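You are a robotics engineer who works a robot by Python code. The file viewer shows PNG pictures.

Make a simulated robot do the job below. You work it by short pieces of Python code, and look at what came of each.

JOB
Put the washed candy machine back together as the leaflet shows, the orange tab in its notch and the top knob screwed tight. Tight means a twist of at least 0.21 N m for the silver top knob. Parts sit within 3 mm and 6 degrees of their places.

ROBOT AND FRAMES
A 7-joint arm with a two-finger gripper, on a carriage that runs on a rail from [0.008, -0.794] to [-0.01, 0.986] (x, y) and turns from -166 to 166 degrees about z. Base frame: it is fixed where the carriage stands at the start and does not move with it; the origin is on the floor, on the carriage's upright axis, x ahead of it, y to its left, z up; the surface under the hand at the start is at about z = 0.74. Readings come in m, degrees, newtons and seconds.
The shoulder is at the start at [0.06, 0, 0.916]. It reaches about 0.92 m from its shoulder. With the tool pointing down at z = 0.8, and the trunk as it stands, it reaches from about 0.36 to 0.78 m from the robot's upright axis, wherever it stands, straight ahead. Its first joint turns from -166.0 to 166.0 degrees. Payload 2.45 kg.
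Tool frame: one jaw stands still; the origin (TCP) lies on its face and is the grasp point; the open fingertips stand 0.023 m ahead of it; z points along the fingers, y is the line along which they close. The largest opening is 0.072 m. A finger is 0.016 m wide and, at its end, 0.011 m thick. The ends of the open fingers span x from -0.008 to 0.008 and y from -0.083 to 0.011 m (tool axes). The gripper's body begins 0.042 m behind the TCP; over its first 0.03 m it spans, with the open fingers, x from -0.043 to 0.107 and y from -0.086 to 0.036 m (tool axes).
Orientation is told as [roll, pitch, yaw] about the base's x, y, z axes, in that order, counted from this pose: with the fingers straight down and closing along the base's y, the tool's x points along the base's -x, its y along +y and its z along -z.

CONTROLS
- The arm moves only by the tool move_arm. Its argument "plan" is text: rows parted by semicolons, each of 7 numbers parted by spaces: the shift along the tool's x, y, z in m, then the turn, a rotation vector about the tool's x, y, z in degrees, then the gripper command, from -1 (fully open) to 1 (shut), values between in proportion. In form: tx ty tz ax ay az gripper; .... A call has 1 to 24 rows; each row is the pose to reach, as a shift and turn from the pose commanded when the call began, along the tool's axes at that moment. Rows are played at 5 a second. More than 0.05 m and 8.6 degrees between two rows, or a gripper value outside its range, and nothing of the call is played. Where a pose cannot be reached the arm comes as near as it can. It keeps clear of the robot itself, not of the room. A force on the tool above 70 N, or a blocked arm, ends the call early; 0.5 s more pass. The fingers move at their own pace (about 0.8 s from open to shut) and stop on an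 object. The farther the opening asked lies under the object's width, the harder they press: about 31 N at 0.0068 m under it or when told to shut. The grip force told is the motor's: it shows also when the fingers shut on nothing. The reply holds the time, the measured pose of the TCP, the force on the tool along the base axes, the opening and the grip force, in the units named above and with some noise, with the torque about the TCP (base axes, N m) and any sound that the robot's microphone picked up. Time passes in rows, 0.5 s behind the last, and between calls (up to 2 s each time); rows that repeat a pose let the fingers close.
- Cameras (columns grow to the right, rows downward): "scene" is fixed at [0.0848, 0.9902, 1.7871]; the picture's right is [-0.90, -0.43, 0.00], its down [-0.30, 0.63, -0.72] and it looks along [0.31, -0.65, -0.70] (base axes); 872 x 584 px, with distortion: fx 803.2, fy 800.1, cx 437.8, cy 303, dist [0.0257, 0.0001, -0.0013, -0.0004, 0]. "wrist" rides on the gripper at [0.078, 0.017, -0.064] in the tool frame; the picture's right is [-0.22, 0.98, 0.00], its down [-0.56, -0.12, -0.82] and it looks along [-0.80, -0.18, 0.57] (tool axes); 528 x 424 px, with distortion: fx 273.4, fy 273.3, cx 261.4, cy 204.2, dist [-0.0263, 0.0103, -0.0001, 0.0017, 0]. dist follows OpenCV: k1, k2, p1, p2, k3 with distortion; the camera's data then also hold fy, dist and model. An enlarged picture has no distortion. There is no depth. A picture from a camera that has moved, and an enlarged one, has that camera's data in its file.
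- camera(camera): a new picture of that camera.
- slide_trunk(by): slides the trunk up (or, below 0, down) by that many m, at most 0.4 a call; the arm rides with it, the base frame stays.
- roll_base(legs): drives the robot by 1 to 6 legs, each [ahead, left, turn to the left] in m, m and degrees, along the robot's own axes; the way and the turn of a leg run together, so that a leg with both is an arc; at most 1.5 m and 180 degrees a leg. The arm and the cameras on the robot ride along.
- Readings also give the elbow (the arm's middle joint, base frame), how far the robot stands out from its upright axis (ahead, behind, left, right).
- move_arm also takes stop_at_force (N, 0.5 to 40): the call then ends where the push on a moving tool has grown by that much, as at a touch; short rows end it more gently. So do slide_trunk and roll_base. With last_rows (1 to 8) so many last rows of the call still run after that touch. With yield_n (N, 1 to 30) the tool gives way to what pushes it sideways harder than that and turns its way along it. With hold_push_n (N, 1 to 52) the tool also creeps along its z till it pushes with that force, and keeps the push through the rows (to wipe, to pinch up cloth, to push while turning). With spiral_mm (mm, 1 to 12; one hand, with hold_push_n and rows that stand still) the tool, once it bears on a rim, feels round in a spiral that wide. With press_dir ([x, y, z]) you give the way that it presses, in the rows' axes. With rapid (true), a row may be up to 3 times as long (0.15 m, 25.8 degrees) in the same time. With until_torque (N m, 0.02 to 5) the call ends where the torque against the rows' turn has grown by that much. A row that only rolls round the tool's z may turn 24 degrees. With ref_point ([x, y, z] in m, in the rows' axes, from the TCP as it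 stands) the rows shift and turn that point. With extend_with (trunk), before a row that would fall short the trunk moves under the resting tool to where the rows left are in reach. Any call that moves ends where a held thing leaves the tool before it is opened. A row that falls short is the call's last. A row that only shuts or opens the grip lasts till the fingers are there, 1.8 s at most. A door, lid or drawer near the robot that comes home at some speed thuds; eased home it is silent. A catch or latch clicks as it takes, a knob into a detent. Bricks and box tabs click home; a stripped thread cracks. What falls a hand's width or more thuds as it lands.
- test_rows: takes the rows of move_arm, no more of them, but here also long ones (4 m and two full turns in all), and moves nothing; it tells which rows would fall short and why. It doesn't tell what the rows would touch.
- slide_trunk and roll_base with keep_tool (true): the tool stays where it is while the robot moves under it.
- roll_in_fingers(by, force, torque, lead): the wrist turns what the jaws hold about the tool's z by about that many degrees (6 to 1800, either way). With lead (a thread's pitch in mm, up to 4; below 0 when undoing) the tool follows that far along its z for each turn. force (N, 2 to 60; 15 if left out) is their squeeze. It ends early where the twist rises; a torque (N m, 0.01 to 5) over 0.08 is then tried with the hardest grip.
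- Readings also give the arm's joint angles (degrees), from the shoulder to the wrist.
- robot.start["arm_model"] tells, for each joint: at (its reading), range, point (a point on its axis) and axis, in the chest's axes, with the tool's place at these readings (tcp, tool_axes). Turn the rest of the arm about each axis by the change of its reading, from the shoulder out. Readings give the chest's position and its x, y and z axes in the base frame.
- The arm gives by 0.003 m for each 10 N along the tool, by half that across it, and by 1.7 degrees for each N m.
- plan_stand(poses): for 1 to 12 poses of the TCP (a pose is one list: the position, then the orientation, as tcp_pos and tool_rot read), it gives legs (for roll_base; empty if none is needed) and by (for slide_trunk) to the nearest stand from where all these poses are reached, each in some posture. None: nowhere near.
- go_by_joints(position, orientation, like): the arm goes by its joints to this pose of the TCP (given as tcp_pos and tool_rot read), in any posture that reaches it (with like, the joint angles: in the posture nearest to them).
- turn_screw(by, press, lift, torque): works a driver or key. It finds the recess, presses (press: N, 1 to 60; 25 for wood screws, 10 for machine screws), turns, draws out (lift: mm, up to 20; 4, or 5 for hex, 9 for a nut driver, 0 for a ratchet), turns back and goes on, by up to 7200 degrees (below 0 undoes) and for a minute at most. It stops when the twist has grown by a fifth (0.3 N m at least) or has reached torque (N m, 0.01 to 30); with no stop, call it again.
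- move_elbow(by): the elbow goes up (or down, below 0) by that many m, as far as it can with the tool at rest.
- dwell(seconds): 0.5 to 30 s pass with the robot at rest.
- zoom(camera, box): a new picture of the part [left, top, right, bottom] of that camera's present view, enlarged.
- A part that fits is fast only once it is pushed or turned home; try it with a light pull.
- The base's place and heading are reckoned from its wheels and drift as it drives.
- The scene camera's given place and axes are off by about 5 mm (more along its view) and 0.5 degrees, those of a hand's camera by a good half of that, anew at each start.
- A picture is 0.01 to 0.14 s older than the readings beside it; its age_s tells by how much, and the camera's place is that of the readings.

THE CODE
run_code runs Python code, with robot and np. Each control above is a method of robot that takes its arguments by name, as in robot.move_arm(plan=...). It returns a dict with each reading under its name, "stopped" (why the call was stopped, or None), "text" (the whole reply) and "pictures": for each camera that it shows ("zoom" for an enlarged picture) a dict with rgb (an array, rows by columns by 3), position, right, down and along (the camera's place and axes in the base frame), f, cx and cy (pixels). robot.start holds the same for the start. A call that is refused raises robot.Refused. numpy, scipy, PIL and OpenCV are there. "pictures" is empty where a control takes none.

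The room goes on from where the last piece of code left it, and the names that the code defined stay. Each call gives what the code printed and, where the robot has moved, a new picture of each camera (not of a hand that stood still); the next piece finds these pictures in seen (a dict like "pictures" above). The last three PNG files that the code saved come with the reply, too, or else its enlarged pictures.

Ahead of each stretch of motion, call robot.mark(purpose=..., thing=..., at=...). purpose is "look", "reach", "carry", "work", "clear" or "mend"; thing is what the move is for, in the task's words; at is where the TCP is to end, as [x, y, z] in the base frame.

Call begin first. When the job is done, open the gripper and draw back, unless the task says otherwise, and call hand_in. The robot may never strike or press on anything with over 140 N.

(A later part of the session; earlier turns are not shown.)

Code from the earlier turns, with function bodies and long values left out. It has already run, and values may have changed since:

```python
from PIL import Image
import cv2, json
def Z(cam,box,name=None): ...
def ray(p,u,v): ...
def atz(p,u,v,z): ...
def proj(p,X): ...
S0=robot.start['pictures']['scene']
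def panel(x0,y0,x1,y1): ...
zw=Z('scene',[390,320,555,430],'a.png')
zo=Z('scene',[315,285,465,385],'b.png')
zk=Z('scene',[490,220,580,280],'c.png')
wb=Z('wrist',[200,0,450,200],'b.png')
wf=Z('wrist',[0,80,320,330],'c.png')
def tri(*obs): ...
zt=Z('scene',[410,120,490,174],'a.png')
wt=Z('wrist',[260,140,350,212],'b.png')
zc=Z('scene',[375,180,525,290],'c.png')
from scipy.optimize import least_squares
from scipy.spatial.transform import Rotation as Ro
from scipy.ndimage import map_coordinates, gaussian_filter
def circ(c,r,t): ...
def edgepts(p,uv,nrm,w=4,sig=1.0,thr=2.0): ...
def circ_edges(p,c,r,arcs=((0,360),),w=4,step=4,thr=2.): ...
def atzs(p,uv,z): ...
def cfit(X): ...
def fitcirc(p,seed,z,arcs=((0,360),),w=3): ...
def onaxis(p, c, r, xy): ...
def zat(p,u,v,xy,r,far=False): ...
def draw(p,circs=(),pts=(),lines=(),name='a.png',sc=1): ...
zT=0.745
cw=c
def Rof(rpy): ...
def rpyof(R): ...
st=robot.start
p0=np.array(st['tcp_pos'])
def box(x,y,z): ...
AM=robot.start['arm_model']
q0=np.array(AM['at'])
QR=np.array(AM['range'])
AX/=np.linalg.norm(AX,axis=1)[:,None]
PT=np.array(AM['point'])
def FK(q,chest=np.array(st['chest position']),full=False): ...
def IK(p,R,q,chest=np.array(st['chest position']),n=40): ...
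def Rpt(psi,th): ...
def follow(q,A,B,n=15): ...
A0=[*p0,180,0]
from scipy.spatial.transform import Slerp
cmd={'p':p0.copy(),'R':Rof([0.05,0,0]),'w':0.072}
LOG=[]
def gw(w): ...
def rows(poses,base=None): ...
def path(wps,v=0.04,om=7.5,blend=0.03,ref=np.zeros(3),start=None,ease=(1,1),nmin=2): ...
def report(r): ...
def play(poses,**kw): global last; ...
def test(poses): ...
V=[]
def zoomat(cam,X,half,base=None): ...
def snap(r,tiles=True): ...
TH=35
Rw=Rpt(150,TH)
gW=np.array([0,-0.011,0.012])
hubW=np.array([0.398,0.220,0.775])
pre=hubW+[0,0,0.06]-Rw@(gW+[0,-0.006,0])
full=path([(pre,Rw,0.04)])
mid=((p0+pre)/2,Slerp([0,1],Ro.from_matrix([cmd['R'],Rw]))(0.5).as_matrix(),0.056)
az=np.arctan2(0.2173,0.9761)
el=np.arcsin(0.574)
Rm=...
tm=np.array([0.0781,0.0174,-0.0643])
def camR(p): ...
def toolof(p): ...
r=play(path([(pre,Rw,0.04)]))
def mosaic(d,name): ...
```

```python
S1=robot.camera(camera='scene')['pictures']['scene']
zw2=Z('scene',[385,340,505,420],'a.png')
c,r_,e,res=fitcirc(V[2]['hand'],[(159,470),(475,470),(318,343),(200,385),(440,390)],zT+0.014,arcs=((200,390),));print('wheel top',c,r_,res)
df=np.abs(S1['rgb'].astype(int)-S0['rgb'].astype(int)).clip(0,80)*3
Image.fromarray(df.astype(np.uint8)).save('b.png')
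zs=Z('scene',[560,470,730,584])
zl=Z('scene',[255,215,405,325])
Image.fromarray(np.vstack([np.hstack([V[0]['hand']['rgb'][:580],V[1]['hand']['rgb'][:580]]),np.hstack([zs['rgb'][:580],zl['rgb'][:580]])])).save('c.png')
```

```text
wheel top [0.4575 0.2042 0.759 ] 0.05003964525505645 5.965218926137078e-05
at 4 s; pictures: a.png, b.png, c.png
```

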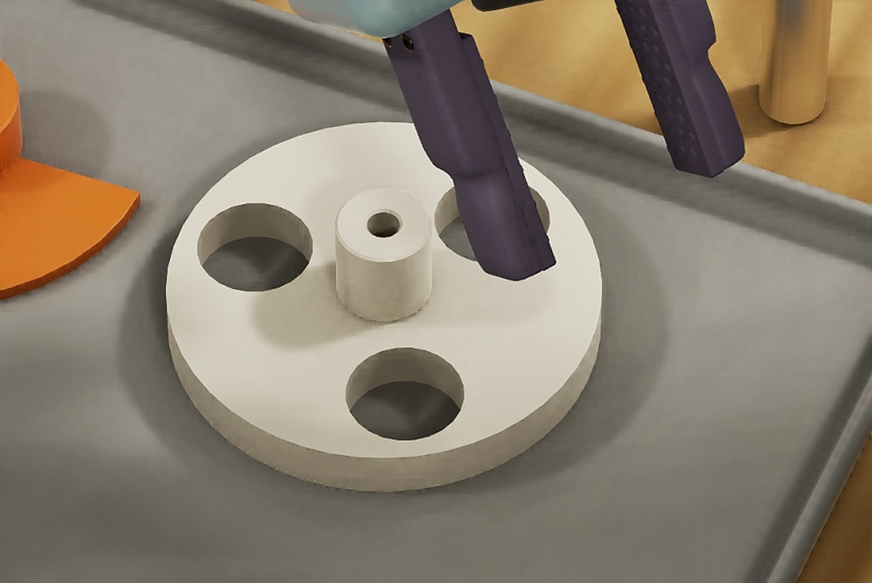

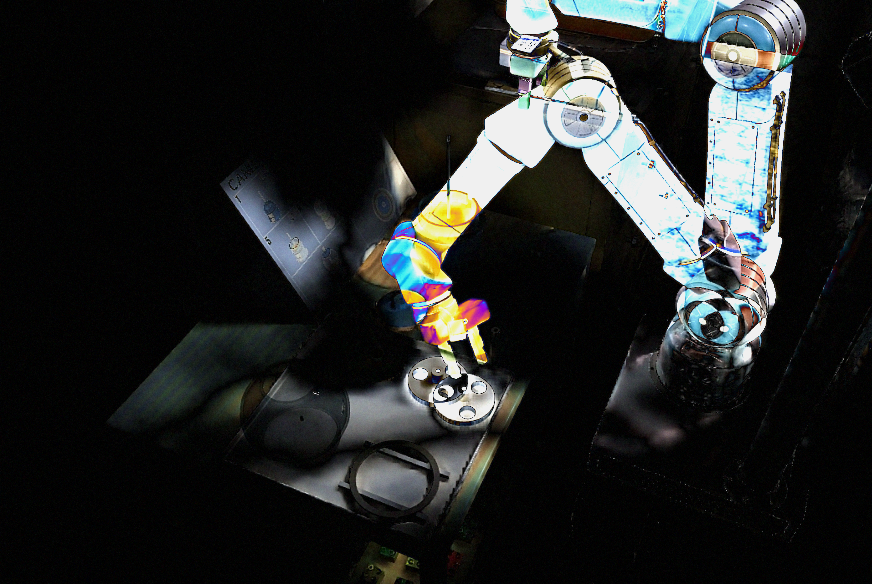

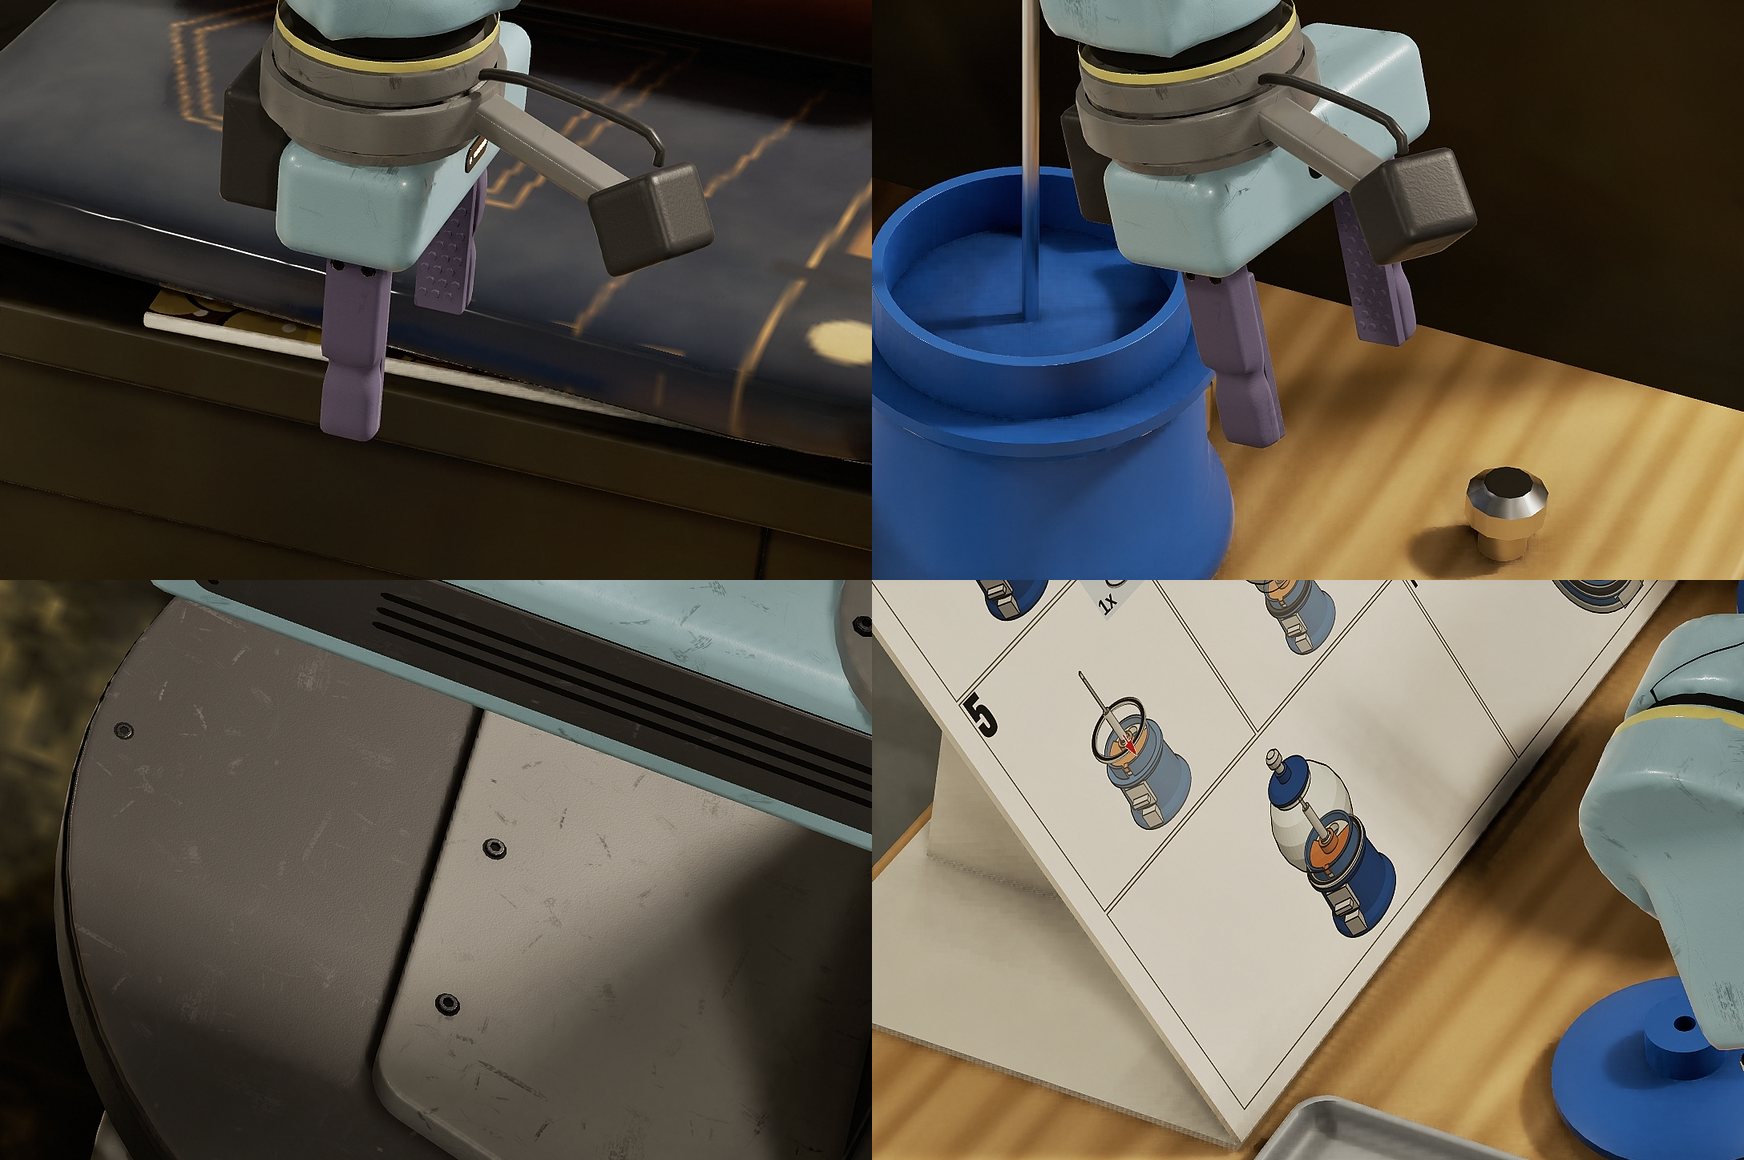

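```python
PAR={};PRI={};OBS=[]
def par(n,x,s=1.0):
    PAR[n]=np.array(x,float);PRI[n]=(np.array(x,float),np.ones(len(x))*np.array(s))
par('S',np.zeros(6),[.006,.006,.01,.01,.01,.01]);par('M',np.zeros(6),[.0035,.0035,.005,.006,.006,.006])
def rv(x): return cv2.Rodrigues(np.array(x,float))[0]
def tool(i,P=None):
    P=P or PAR
    if 'v%d'%i not in PAR: par('v%d'%i,np.zeros(6),[2e-4]*3+[5e-4]*3)
    if 'T' not in V[i]: V[i]['T']=toolof(V[i]['w'])
    p,R=V[i]['T'];x=P['v%d'%i];return p+x[:3],rv(x[3:])@R
RS0=camR(S0)
def campose(i,P=None):
    P=P or PAR
    if i is None: x=P['S'];return S0['position']+RS0@x[:3],RS0@rv(x[3:])
    p,R=tool(i,P);x=P['M'];return p+R@(tm+Rm@x[:3]),R@Rm@rv(x[3:])
def cal(pic,i=None):
    o,R=campose(i);q=dict(pic);q.update(position=o,right=R[:,0],down=R[:,1],along=R[:,2]);return q
def nrm(pic,uv):
    q=dict(pic);q.update(position=np.zeros(3),right=np.eye(3)[0],down=np.eye(3)[1],along=np.eye(3)[2])
    d=np.array([ray(q,u,v)[1] for u,v in np.atleast_2d(uv)]);return d/d[:,2:]
def opt(name,pic,i,uv,s=1.0,fn=None):
    OBS.append(dict(k='p',n=name,i=i,d=nrm(pic,uv),s=s/pic['f'],fn=fn or (lambda P,n=name:P[n][:3]),f=pic['f']))
def ocirc(name,pic,i,e,s=0.5,fn=None):
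    OBS.append(dict(k='c',n=name,i=i,d=nrm(pic,e),s=s/pic['f']*np.sqrt(max(len(e),6)/6),fn=fn or CF[name],f=pic['f']))
def resid(o,P,cache):
    if o['i'] not in cache: cache[o['i']]=campose(o['i'],P)
    c,R=cache[o['i']];X=o['fn'](P)
    if o['k']=='p':
        y=R.T@(X-c);return (y[:2]/y[2]-o['d'][0,:2])/o['s']
    D=o['d']@R.T
    if o['k']=='c':
        t=(X[2]-c[2])/D[:,2];Q=c[:2]+t[:,None]*D[:,:2]-X[:2];rr=np.hypot(Q[:,0],Q[:,1]);u=Q/rr[:,None]
        g=np.c_[u,-(u*D[:,:2]).sum(1)/D[:,2]]@R
        return (rr-X[3])/(t*np.hypot(g[:,0],g[:,1]))/o['s']
    if o['k']=='l':  # points on the image of an upright axis
        m=X[:2]-c[:2];n=np.array([-m[1],m[0],0]);g=n@R;return (D@n)/np.hypot(g[0],g[1])/o['s']
def solve(free=None,show=True,obs=None):
    obs=obs or OBS
    for o in obs: resid(o,PAR,{})
    ks=free or list(PAR);ix=np.cumsum([0]+[len(PAR[k]) for k in ks])
    def un(x):
        P=dict(PAR);P.update({k:x[ix[j]:ix[j+1]] for j,k in enumerate(ks)});return P
    def f(x):
        P=un(x);ch={};r=np.concatenate([resid(o,P,ch) for o in obs]);r=np.sign(r)*np.sqrt(8*(np.sqrt(1+r*r/4)-1)+1e-30)
        return np.concatenate([r]+[(P[k]-PRI[k][0])/PRI[k][1] for k in ks])
    s=least_squares(f,np.concatenate([PAR[k] for k in ks]),x_scale=1e-3,max_nfev=40)
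    PAR.update(un(s.x));sd=np.sqrt(np.diag(np.linalg.inv(s.jac.T@s.jac)))
    global SD;SD={k:sd[ix[j]:ix[j+1]] for j,k in enumerate(ks)}
    print('cost',round(s.cost,1))
    if show:
        for k in ks:
            if show is True or k in show: print(k,np.round(PAR[k]*1e3,2),'+-',np.round(SD[k]*1e3,2))
        bad=[(o['n'],o['i'],round(float(np.sqrt(np.mean(resid(o,PAR,{})**2))*o['s']*o['f']),1)) for o in obs];print([b for b in bad if b[2]>0.9])
def tile(i,u,v): return V[i]['tiles'][(v>=425)*3+int(u//528)],i,(u%528,v-425*(v>=425))
# point features
par('base',[.578,-.098,.868]);par('rodz',[1.023]);par('lid',[.592,.073,.775]);par('slv',[.399,.1,.805]);par('org',[.574,.2,.765]);par('knob',[.416,-.165,.775]);par('whl',[.4575,.204,.759])
frod=lambda P:np.r_[P['base'][:2],P['rodz']]
opt('rodtop',zt,None,(422,162),1.5,frod);opt('rodtop',wt,0,(242,255),1.5,frod)
opt('lid',zo,None,(502,80));opt('lid',wb,0,(442,86));opt('lid',*tile(1,971,562.5))
opt('slv',zw,None,(557.5,55));opt('slv',*tile(1,869,24))
opt('org',zo,None,(361,398.5));opt('org',*tile(1,1326,337),2)
opt('knob',zk,None,(473.5,282));opt('knob',*tile(1,255,378))
for n,o1,o2 in [('oc1',(zo,None,(346,309)),tile(1,1228,413)),('oc2',(zo,None,(518,474)),tile(1,1290,222)),('tab',(zo,None,(220,502.5)),tile(1,1435,329)),
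  ('lf1',(zl,None,(1244-872,1109-580)),tile(1,1259,662)),('lf2',(zl,None,(1107-872,912-580)),tile(1,1330,815)),
  ('sc1',(zs,None,(495,848-580)),tile(2,317,153.5)),('sc2',(zs,None,(448,1004-580)),tile(2,369.5,88.5)),
  ('h1',(zw2,None,(255,247)),tile(2,937,741)),('h2',(zw2,None,(405,394)),tile(2,899,554))]:
    X,er=tri((o1[0],*o1[2]),(o2[0],*o2[2]));print(n,X,er);par(n,X);opt(n,*o1,1.5);opt(n,*o2,1.5)
# fingertip corners: fixed (tf) and moving finger
par('tip',[.008,0,.023],[.0005,.0003,.0007]);par('wo',[0.],.001)
def ftip(i,sx,mov):
    def f(P):
        p,R=tool(i,P);t=P['tip'];return p+R@np.array([sx*t[0],(-V[i]['r']['width']-P['wo'][0]-t[1]) if mov else t[1],t[2]])
    return f
opt('tipm',*tile(1,339,476),1.5,ftip(1,1,1));opt('tipm',*tile(1,390,535),1.5,ftip(1,-1,1));opt('tipm',*tile(2,429,460),1.5,ftip(2,1,1));opt('tipm',*tile(2,471,523),1.5,ftip(2,-1,1))
opt('tipm',wf,0,(160,131),1.5,ftip(0,1,1));opt('tipm',wf,0,(196,166),1.5,ftip(0,-1,1));opt('tipf',*tile(2,772,339),1.5,ftip(2,1,0))
opt('tipS',V[0]['hand'],None,(414,306),2,ftip(0,-1,1));opt('tipS',V[0]['hand'],None,(461,315),2,ftip(0,1,1))
opt('tipS',V[1]['hand'],None,(1359-872,339),2,ftip(1,-1,1));opt('tipS',V[1]['hand'],None,(1398-872,346),2,ftip(1,1,1))
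opt('tipS',zw2,None,(674,168),2,ftip(2,-1,1));opt('tipS',zw2,None,(711,178),2,ftip(2,1,1));opt('tipS',zw2,None,(556,263),2,ftip(2,1,0))
solve()
```

```text
oc1 [0.6014 0.1587 0.7475] [0.0021, 0.0021]
oc2 [0.5217 0.1977 0.7507] [0.0027, 0.0027]
tab [0.5949 0.2469 0.7535] [0.0018, 0.0018]
lf1 [0.7227 0.1527 0.7491] [0.0011, 0.0011]
lf2 [0.7675 0.1528 0.825 ] [0.0001, 0.0001]
sc1 [0.0512 0.0029 0.2844] [0.0032, 0.0032]
sc2 [0.0506 0.0774 0.2821] [0.0029, 0.0029]
h1 [0.4896 0.2064 0.7586] [0.0002, 0.0002]
h2 [0.4397 0.2309 0.7583] [0.0002, 0.0002]
cost 47.0
S [ 4.32  4.54  3.18  0.62  0.4  13.29] +- [4.19 4.26 2.05 3.31 3.27 1.38]
M [ 0.62  0.28  6.08  3.18 -2.72 -1.57] +- [0.44 0.67 0.85 2.97 2.85 2.01]
base [ 572.07 -101.7   868.  ] +- [   0.56    0.66 1000.  ]
rodz [1019.99] +- [1.05]
lid [588.37  70.52 771.07] +- [0.78 0.98 1.45]
slv [395.26  97.81 797.14] +- [0.61 0.68 1.14]
org [571.51 197.69 759.13] +- [0.79 1.   1.49]
knob [ 408.07 -160.46  773.04] +- [1.17 3.25 3.4 ]
whl [457.5 204.  759. ] +- [1000. 1000. 1000.]
oc1 [599.6  156.22 745.01] +- [0.92 1.04 1.61]
oc2 [521.36 195.25 746.39] +- [0.78 0.9  1.42]
tab [594.18 243.69 750.01] +- [0.83 0.99 1.51]
lf1 [719.1  149.78 748.03] +- [1.17 1.26 1.87]
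lf2 [762.57 149.64 823.74] +- [1.13 1.21 1.78]
sc1 [ 48.92   2.41 273.47] +- [2.54 2.58 5.03]
sc2 [ 48.9   77.59 271.64] +- [2.45 2.2  4.69]
h1 [485.81 207.46 757.57] +- [1.06 1.09 1.98]
h2 [439.71 228.53 750.63] +- [0.8  0.86 1.62]
tip [ 7.35 -0.   23.15] +- [0.13 0.26 0.68]
wo [0.29] +- [0.58]
v0 [ 0.04 -0.02 -0.01 -0.12  0.12  0.07] +- [0.19 0.2  0.2  0.49 0.49 0.5 ]
v1 [ 0.03  0.02  0.05  0.02 -0.28 -0.14] +- [0.18 0.19 0.19 0.49 0.49 0.5 ]
v2 [-0.07  0.   -0.04  0.14  0.13 -0.04] +- [0.19 0.2  0.2  0.5  0.5  0.5 ]
[('lid', 0, 1.4), ('lid', 1, 1.0), ('sc2', 2, 1.1), ('h1', None, 2.4), ('h1', 2, 6.4), ('h2', None, 6.3), ('h2', 2, 4.2), ('tipm', 2, 1.7), ('tipm', 0, 1.9), ('tipm', 0, 2.1), ('tipf', 2, 1.0), ('tipS', None, 2.0), ('tipS', None, 1.2), ('tipS', None, 1.6), ('tipS', None, 3.2), ('tipS', None, 1.4), ('tipS', None, 4.1)]
at 4 s; pictures: none, as the robot has not moved
```

```python
w2=Z('wrist',[200,130,400,290]);zw3=Z('scene',[385,340,505,420])
print(toolof(w2)[0],toolof(V[2]['w'])[0],toolof(V[2]['tiles'][4])[0],np.abs(zw3['rgb'].astype(int)-zw2['rgb']).mean())
OBS[:]=[o for o in OBS if o['n'] not in('h1','h2')];PAR.pop('h1');PAR.pop('h2')
solve(show=['S','M'])
s=cal(zw3);c,r_,e,res=fitcirc(s,[(166,290),(602,290),(384,122),(384,458)],0.754,arcs=((0,200),(290,360)));print(c,r_,res)
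hs=[fitcirc(s,sd,0.754)[:2] for sd in ([(197,247),(313,247),(255,203),(255,291)],[(346,394),(465,394),(405,348),(405,440)])];print(hs)
print(fitcirc(cal(V[2]['hand']),[(159,470),(475,470),(318,343),(200,385),(440,390)],0.754,arcs=((200,390),))[:2])
draw(s,[(c,r_)]+hs,name='a.png');draw(cal(w2,2),[(c,r_)]+hs,name='b.png',sc=2);draw(cal(V[2]['tiles'][4],2),[(c,r_)]+hs,name='c.png',sc=2);
```

```text
[0.4118 0.23   0.8443] [0.4118 0.23   0.8443] [0.4118 0.23   0.8443] 0.7987309917593802
cost 7.3
S [ 3.74  1.87  1.39 -1.33  1.5  11.69] +- [4.16 4.21 2.01 3.27 3.24 1.35]
M [ 0.91  1.14  2.5   4.32 -0.54 -4.44] +- [0.44 0.67 0.9  2.94 2.79 1.97]
[('tipS', None, 1.3), ('tipS', None, 1.3), ('tipS', None, 1.2), ('tipS', None, 1.1)]
[0.4534 0.203  0.754 ] 0.050223759288561945 3.73415560417506e-05
[(array([0.4855, 0.2048, 0.754 ]), np.float64(0.013420196171208163)), (array([0.4358, 0.2299, 0.754 ]), np.float64(0.013419315076170666))]
(array([0.4536, 0.2028, 0.754 ]), np.float64(0.05013200843165379))
at 4 s; pictures: a.png, b.png, c.png
```

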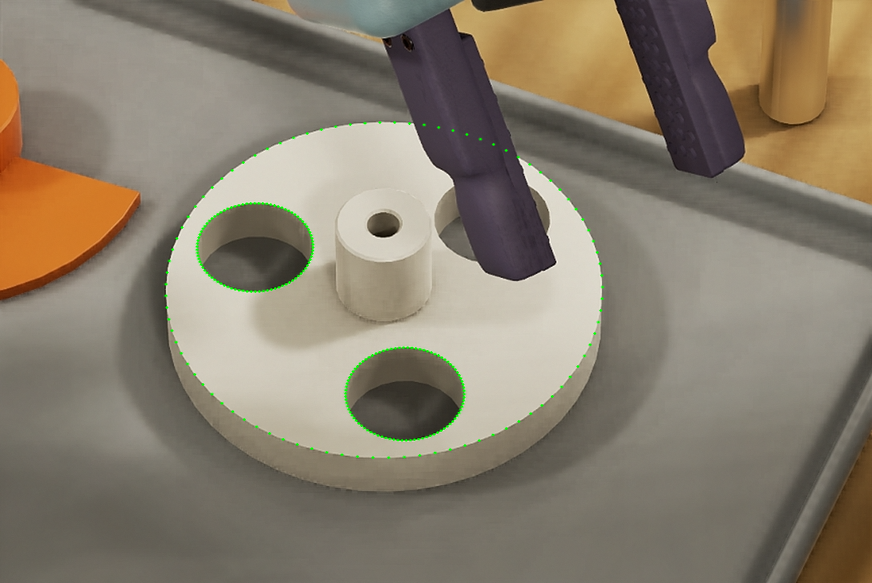

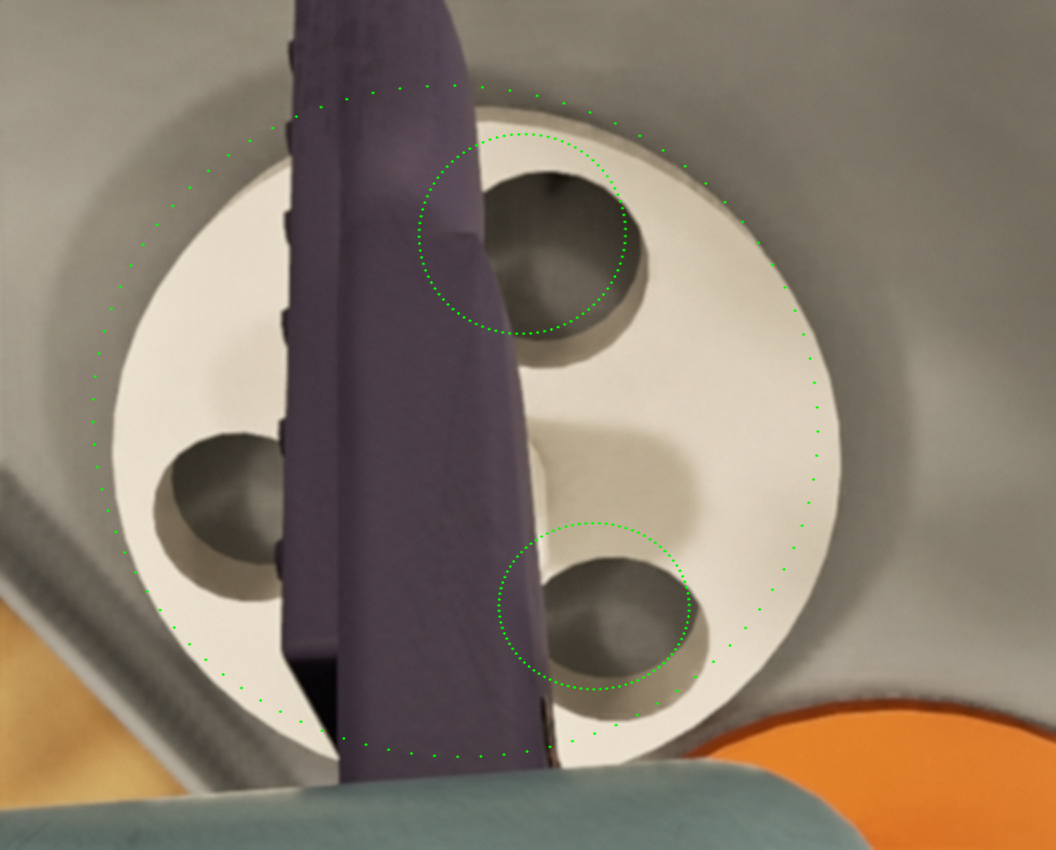

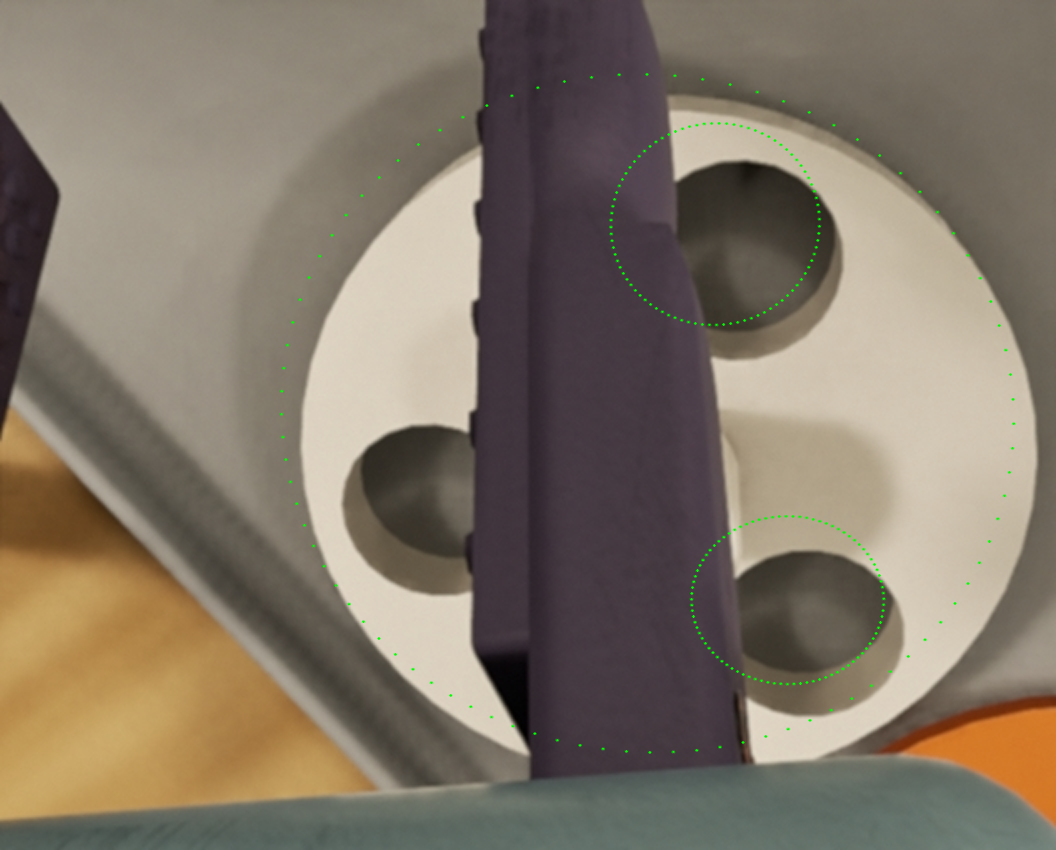

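```python
print(w2.get('age_s'),zw3.get('age_s'),proj(cal(V[2]['w'],2),PAR['tab']))
r=robot.dwell(seconds=0.5);report(r);snap(r)
w2=Z('wrist',[200,130,450,330]);zw3=Z('scene',[365,335,485,415])
draw(cal(zw3),[(c,r_)]+hs,name='a.png');draw(cal(w2,3),[(c,r_)]+hs,pts=proj(cal(w2,3),PAR['tab']),name='b.png',sc=2);
```

```text
0.051 0.098 [[435.2679 312.9254]]
t 4.9 stop None | tcp [0.4124, 0.2294, 0.8459] [0.1, 35.0, -29.9] | F [-0.3, 0.4, 0.1] T [-0.01, -0.01, -0.03] | w 0.04 0.0 | q [-10.1, 34.3, 16.1, 110.8, 3.2, 69.5, 20.4]
    {'mean force': [-0.05, -0.23, 0.52]}
view 3 cam in tool [ 0.0779  0.0176 -0.0624] in cmd [ 0.0778  0.0157 -0.0638]
at 5 s; pictures: scene, wrist, a.png, b.png
```

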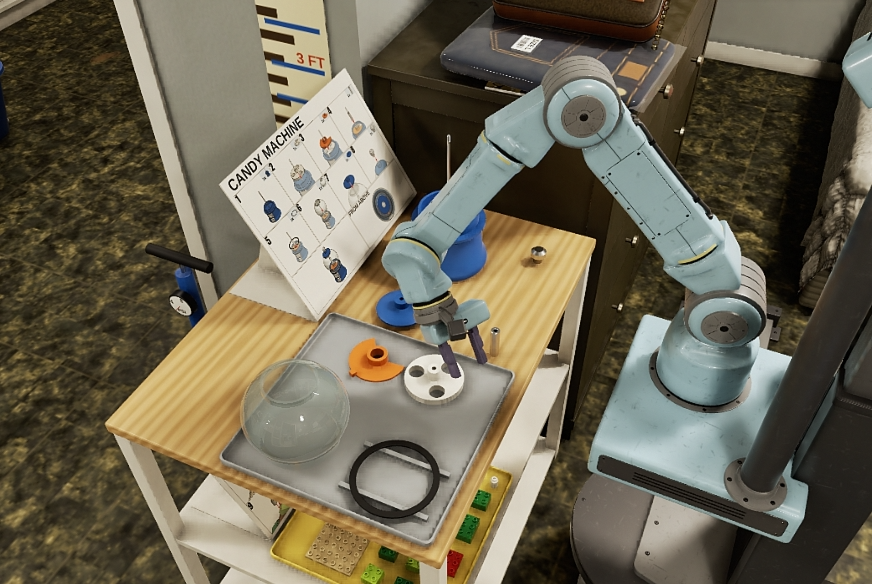

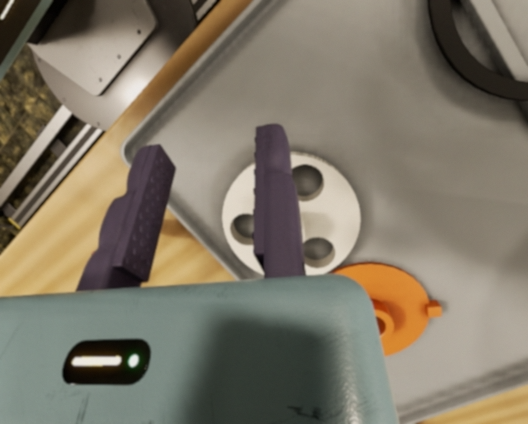

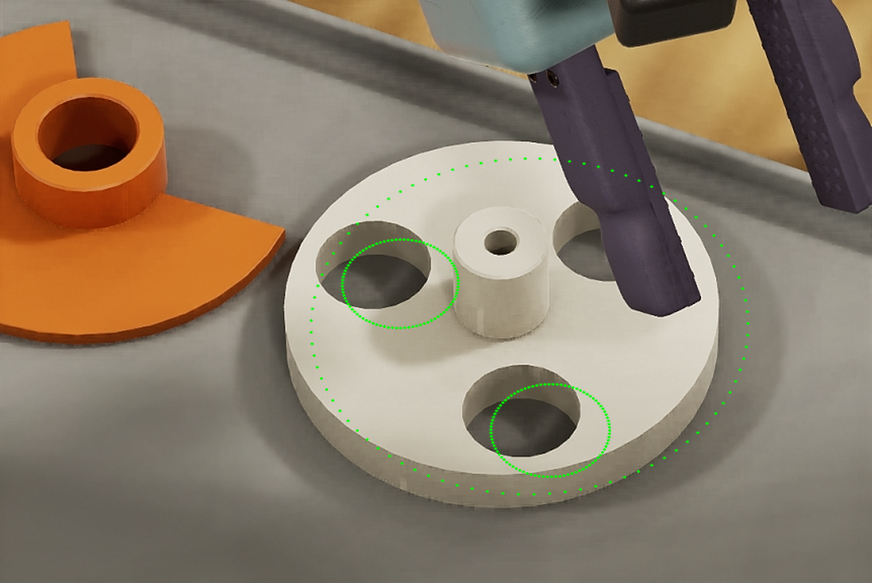

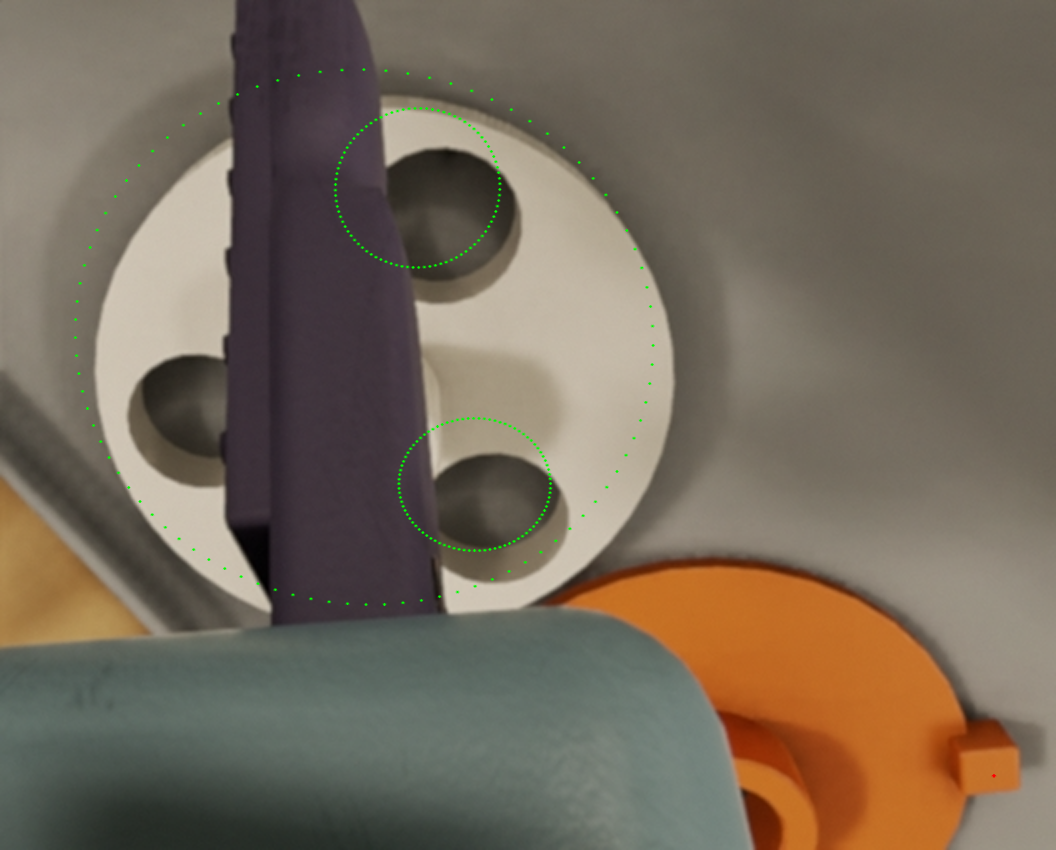

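```python
opt('tab',w2,3,(989/2-.25,771/2-.25),1.5)
c,r_,e,res=fitcirc(cal(zw3),[(284,305),(719,305),(502,140),(502,475)],0.754,arcs=((0,170),(280,360)));print(c,r_,res)
par('whl',c);par('wd',[0.050,0.032,0.0133,0.022],.001);par('wa',[np.radians(3.3)])
def whole(k): return lambda P:np.r_[P['whl']+P['wd'][1]*np.array([np.cos(P['wa'][0]+k*2*np.pi/3),np.sin(P['wa'][0]+k*2*np.pi/3),0]),P['wd'][2]]
par('bd',[0.057,0.052],.001)
CF={'whl':lambda P:np.r_[P['whl'],P['wd'][0]],'wh0':whole(0),'wh1':whole(1),'wh2':whole(2),'co':lambda P:np.r_[P['base'],P['bd'][0]],'ci':lambda P:np.r_[P['base'],P['bd'][1]]}
def addc(name,pic,i,arcs=((0,360),),w=3,keep=None,s=0.5,thr=2.):
    X=CF[name](PAR);e=circ_edges(cal(pic,i),X[:3],X[3],arcs,w,thr=thr)
    if keep is not None: e=e[[bool(keep(u,v)) for u,v in e]]
    ocirc(name,pic,i,e,s);return list(e)
E1=addc('whl',zw3,None,((0,170),(280,360)))+addc('wh0',zw3,None)+addc('wh1',zw3,None)
k=lambda u,v:(u<108 or u>226) and v<295
E2=sum([addc(n,w2,3,keep=k,w=4) for n in('whl','wh0','wh1','wh2')],[])
opt('whub',zw3,None,(502,242),1,lambda P:P['whl']+[0,0,P['wd'][3]])
c,r_,e,res=fitcirc(cal(zc),[(266,150),(590,150),(430,50),(428,249)],0.864);PAR['base'][2]=onaxis(cal(zc),c,r_,PAR['base'])[0][2]
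E3=addc('co',zc,None)+addc('ci',zc,None)
E4=addc('co',V[0]['tiles'][1],0,((20,235),(270,320)),w=2.5)+addc('ci',V[0]['tiles'][1],0,((20,235),(270,320)),w=2.5)
E5=addc('co',V[1]['tiles'][4],1,((40,190),),w=3)+addc('ci',V[1]['tiles'][4],1,((40,190),),w=3)
solve(show=['S','M','base','rodz','whl','wd','wa','bd','org','slv','lid','tip','wo'])
cc=lambda *n:[(CF[k](PAR)[:3],CF[k](PAR)[3]) for k in n]
draw(cal(w2,3),cc('whl','wh0','wh1','wh2'),E2,name='a.png',sc=2);draw(cal(V[0]['tiles'][1],0),cc('co','ci'),E4,name='b.png',sc=2);
```

```text
[0.4616 0.2006 0.754 ] 0.05020514856550328 2.7359432129704653e-05
cost 30.3
S [ 3.23 -0.41  0.12 -3.21  2.07 11.56] +- [1.98 1.91 1.31 1.42 1.48 0.91]
M [ 0.78  0.96  2.33  3.72  1.02 -5.02] +- [0.36 0.57 0.58 1.5  1.54 1.11]
base [ 570.64 -100.26  863.7 ] +- [0.46 0.5  0.92]
rodz [1021.54] +- [0.83]
lid [585.95  72.88 773.31] +- [0.55 0.6  1.11]
slv [393.22  99.32 799.18] +- [0.42 0.51 0.98]
org [568.78 200.2  761.9 ] +- [0.59 0.72 1.19]
whl [460.43 202.46 755.95] +- [0.42 0.46 0.84]
tip [ 7.58  0.2  23.28] +- [0.12 0.26 0.65]
wo [1.26] +- [0.56]
wd [50.12 32.03 13.34 21.46] +- [0.09 0.07 0.04 0.34]
wa [53.15] +- [1.81]
bd [57.16 52.02] +- [0.08 0.08]
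[('rodtop', 0, 1.0), ('knob', 1, 1.1), ('tipS', None, 1.1), ('whub', None, 1.3)]
at 5 s; pictures: a.png, b.png
```

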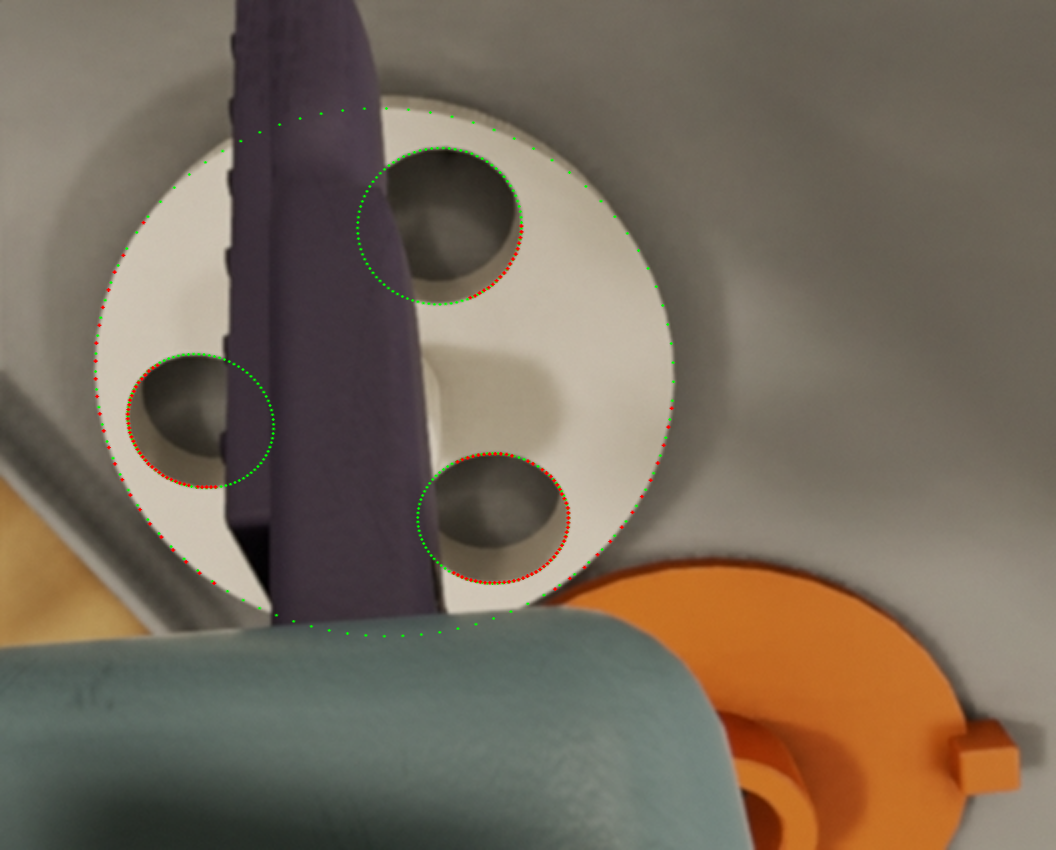

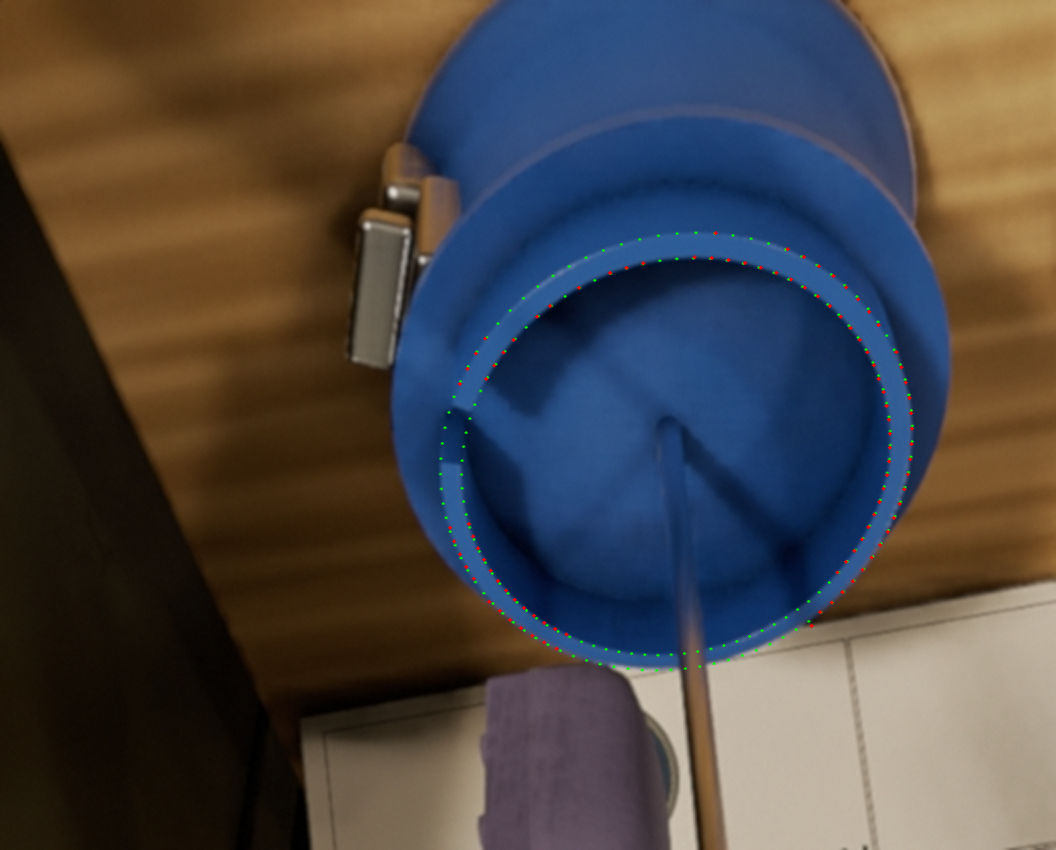

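```python
def now(): return toolof(robot.camera(camera='wrist')['pictures']['wrist'])
def sync():
    p,R=now();print('sync mm',np.round((p-cmd['p'])*1e3,2),'deg',np.round(Ro.from_matrix(R@cmd['R'].T).as_rotvec(degrees=True),2));cmd.update(p=p,R=R)
sync()
gW=np.array([0,-0.011,0.014]);UP=np.array([0,0,1.])
G=PAR['whl']-Rw@gW;G[2]=PAR['whl'][2]+0.003+0.0234
robot.mark(purpose='reach',thing='white wheel',at=list(G))
ps=path([(G+Rw[:,1]*0.005+UP*0.04,Rw,0.038),(G+Rw[:,1]*0.003+UP*0.002,Rw,0.034)],v=0.025,blend=0.015)+[(G+Rw[:,1]*0.0005,Rw,0.030)]
r=play(ps);sync();d=snap(r)
print(cmd['p']-G)
draw(cal(d['tiles'][1],4),cc('whl','wh0','wh1','wh2')+[(PAR['whl']+UP*0.022,0.011)],name='a.png',sc=2);draw(cal(d['hand']),cc('whl'),name='b.png');
```

```text
sync mm [-0.67 -1.37 -0.57] deg [ 0.   -0.11  0.08]
t 6.8 stop None | tcp [0.4726, 0.2086, 0.783] [0.0, 35.0, -30.2] | F [0.3, -0.1, -0.6] T [0.01, -0.04, -0.01] | w 0.03 0.1 | q [-8.0, 45.5, 13.6, 101.0, -0.1, 69.9, 17.0]
    {"joints allow a turn about the tool's z of": [250.0, -240.0]}
    meas-cmd mm [-0.54  0.2   0.65] deg [ 0.   0.  -0.2]
sync mm [0.49 1.   0.23] deg [ 0.09  0.04 -0.13]
view 4 cam in tool [ 0.0774  0.0185 -0.0643] in cmd [ 0.0781  0.0174 -0.0643]
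[0.0007 0.0014 0.0002]
at 7 s; pictures: scene, wrist, a.png, b.png
```

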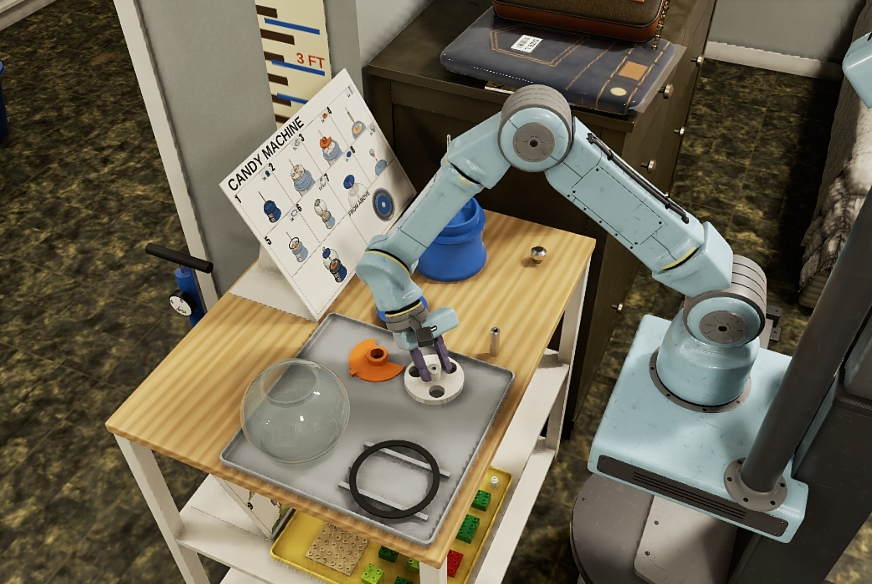

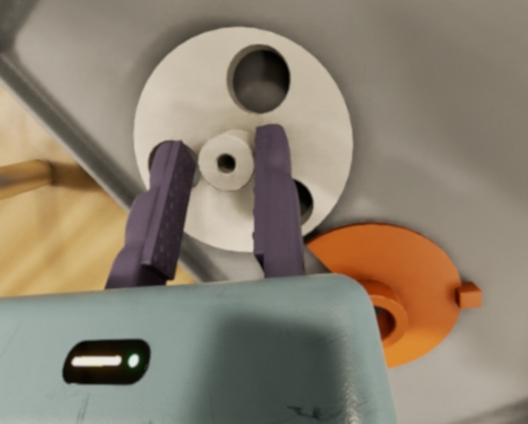

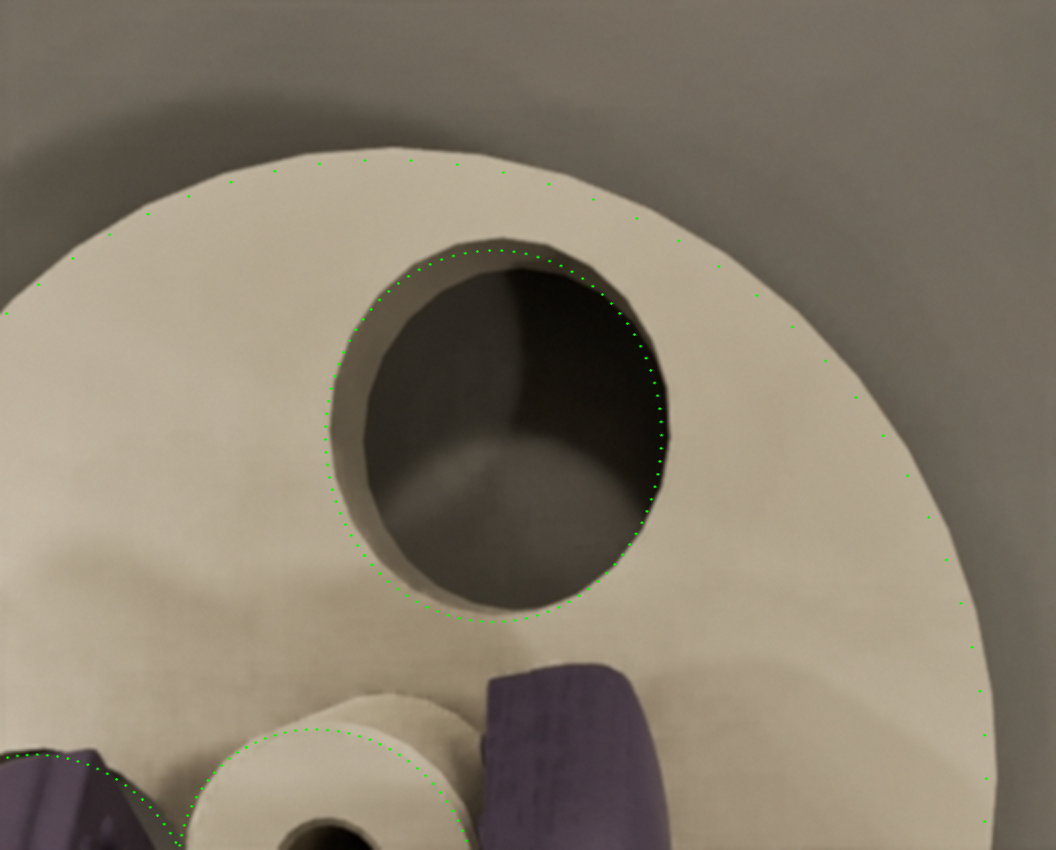

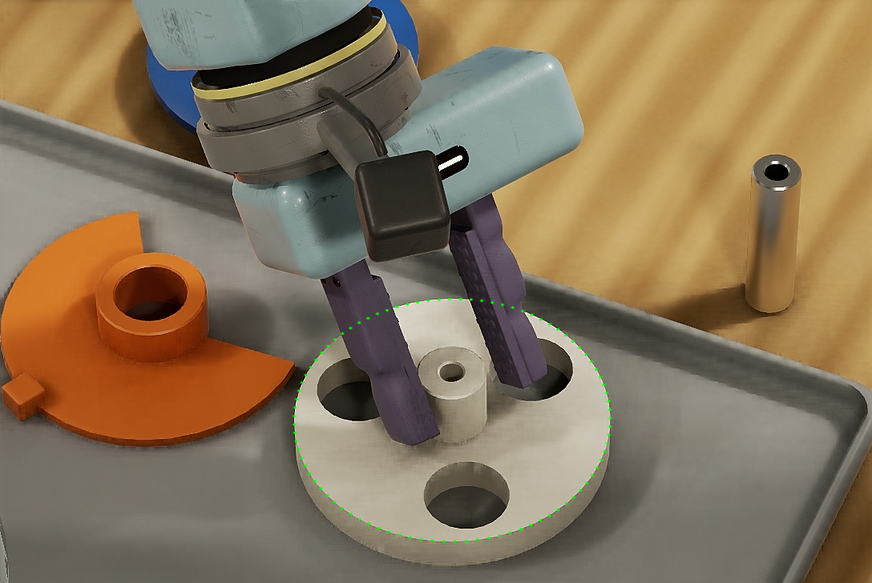

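```python
WB=[115,15,415,256]
w4=Z('wrist',WB);h4=Z('wrist',[180,120,280,200])
def notpurple(pic,dil=9):
    im=gaussian_filter(pic['rgb'].astype(float),(1,1,0));m=(im[...,2]>im[...,1]+3)&(im[...,0]>im[...,1]+3)
    m=cv2.morphologyEx(m.astype(np.uint8),cv2.MORPH_OPEN,np.ones((5,5),np.uint8));m=cv2.dilate(m,np.ones((2*dil+1,2*dil+1),np.uint8))
    return lambda u,v:not m[int(round(v)),int(round(u))]
CF['whb']=lambda P:np.r_[P['whl']+[0,0,P['wd'][3]],0.00375]
k=notpurple(w4,6)
E=sum([addc(n,w4,4,keep=k,w=7) for n in('whl','wh1','whb')],[])
draw(cal(w4,4),cc('whl','wh1','whb'),E,name='a.png',sc=2)
opt('tipS',V[4]['hand'],None,(500,382),1.5,ftip(4,-1,1));opt('tipS',V[4]['hand'],None,(523,389),1.5,ftip(4,1,1));opt('tipS',V[4]['hand'],None,(440,433),1.5,ftip(4,1,0))
solve(show=['S','M','base','rodz','whl','wd','wa','org','slv','tip','wo','v0','v1','v2','v3','v4'])
for d in V:
    p,R=toolof(d['w']);pf,Rf=FK(d['r']['joint angles'],np.array(d['r']['chest position']))
    print('read-cam',(d['p']-p)*1e3,'fk-cam',(pf-p)*1e3)
mosaic(V[4],'b.png')
```

```text
cost 49.3
S [ 2.22 -1.21  0.53 -3.98  2.91 11.61] +- [1.85 1.87 1.16 1.34 1.35 0.85]
M [ 0.72  1.07  2.36  5.56  1.41 -4.93] +- [0.33 0.55 0.5  1.21 1.24 1.03]
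base [ 570.25 -100.01  863.47] +- [0.39 0.47 0.85]
rodz [1021.39] +- [0.79]
slv [392.94  99.56 799.16] +- [0.38 0.48 0.91]
org [568.45 200.42 761.92] +- [0.56 0.68 1.12]
whl [460.   203.14 756.55] +- [0.38 0.39 0.66]
tip [ 7.58  0.17 23.52] +- [0.12 0.26 0.64]
wo [1.36] +- [0.54]
v0 [ 0.21 -0.02  0.08  0.   -0.52 -0.02] +- [0.19 0.19 0.19 0.48 0.47 0.49]
v1 [-0.31  0.1  -0.23  0.12  0.46 -0.14] +- [0.16 0.17 0.17 0.47 0.47 0.48]
v2 [ 0.   -0.03  0.02 -0.02  0.01  0.01] +- [0.18 0.18 0.19 0.49 0.49 0.5 ]
v3 [ 0.17  0.24  0.23  0.1  -0.21  0.08] +- [0.15 0.15 0.17 0.49 0.49 0.49]
wd [50.03 31.96 13.3  21.53] +- [0.07 0.06 0.03 0.23]
wa [52.38] +- [1.62]
v4 [-0.07 -0.29 -0.11  0.02  0.25  0.08] +- [0.15 0.15 0.17 0.49 0.49 0.49]
[('knob', 1, 1.2), ('tipm', 1, 1.0), ('tipS', None, 1.1), ('whub', None, 1.3)]
read-cam [ 1.997   0.6618 -0.4934] fk-cam [-0.0819  0.1254 -0.2704]
read-cam [ 0.3991 -0.1744 -0.2195] fk-cam [-1.1272 -0.1459 -0.8224]
read-cam [ 0.4453 -0.806   1.9454] fk-cam [-1.0498 -0.3396  1.1469]
read-cam [ 0.6142 -0.5137  1.6428] fk-cam [-1.7169  0.2143  0.5179]
read-cam [-1.025  -0.8003  0.423 ] fk-cam [-1.6069 -0.0621  0.0876]
at 7 s; pictures: a.png, b.png
```

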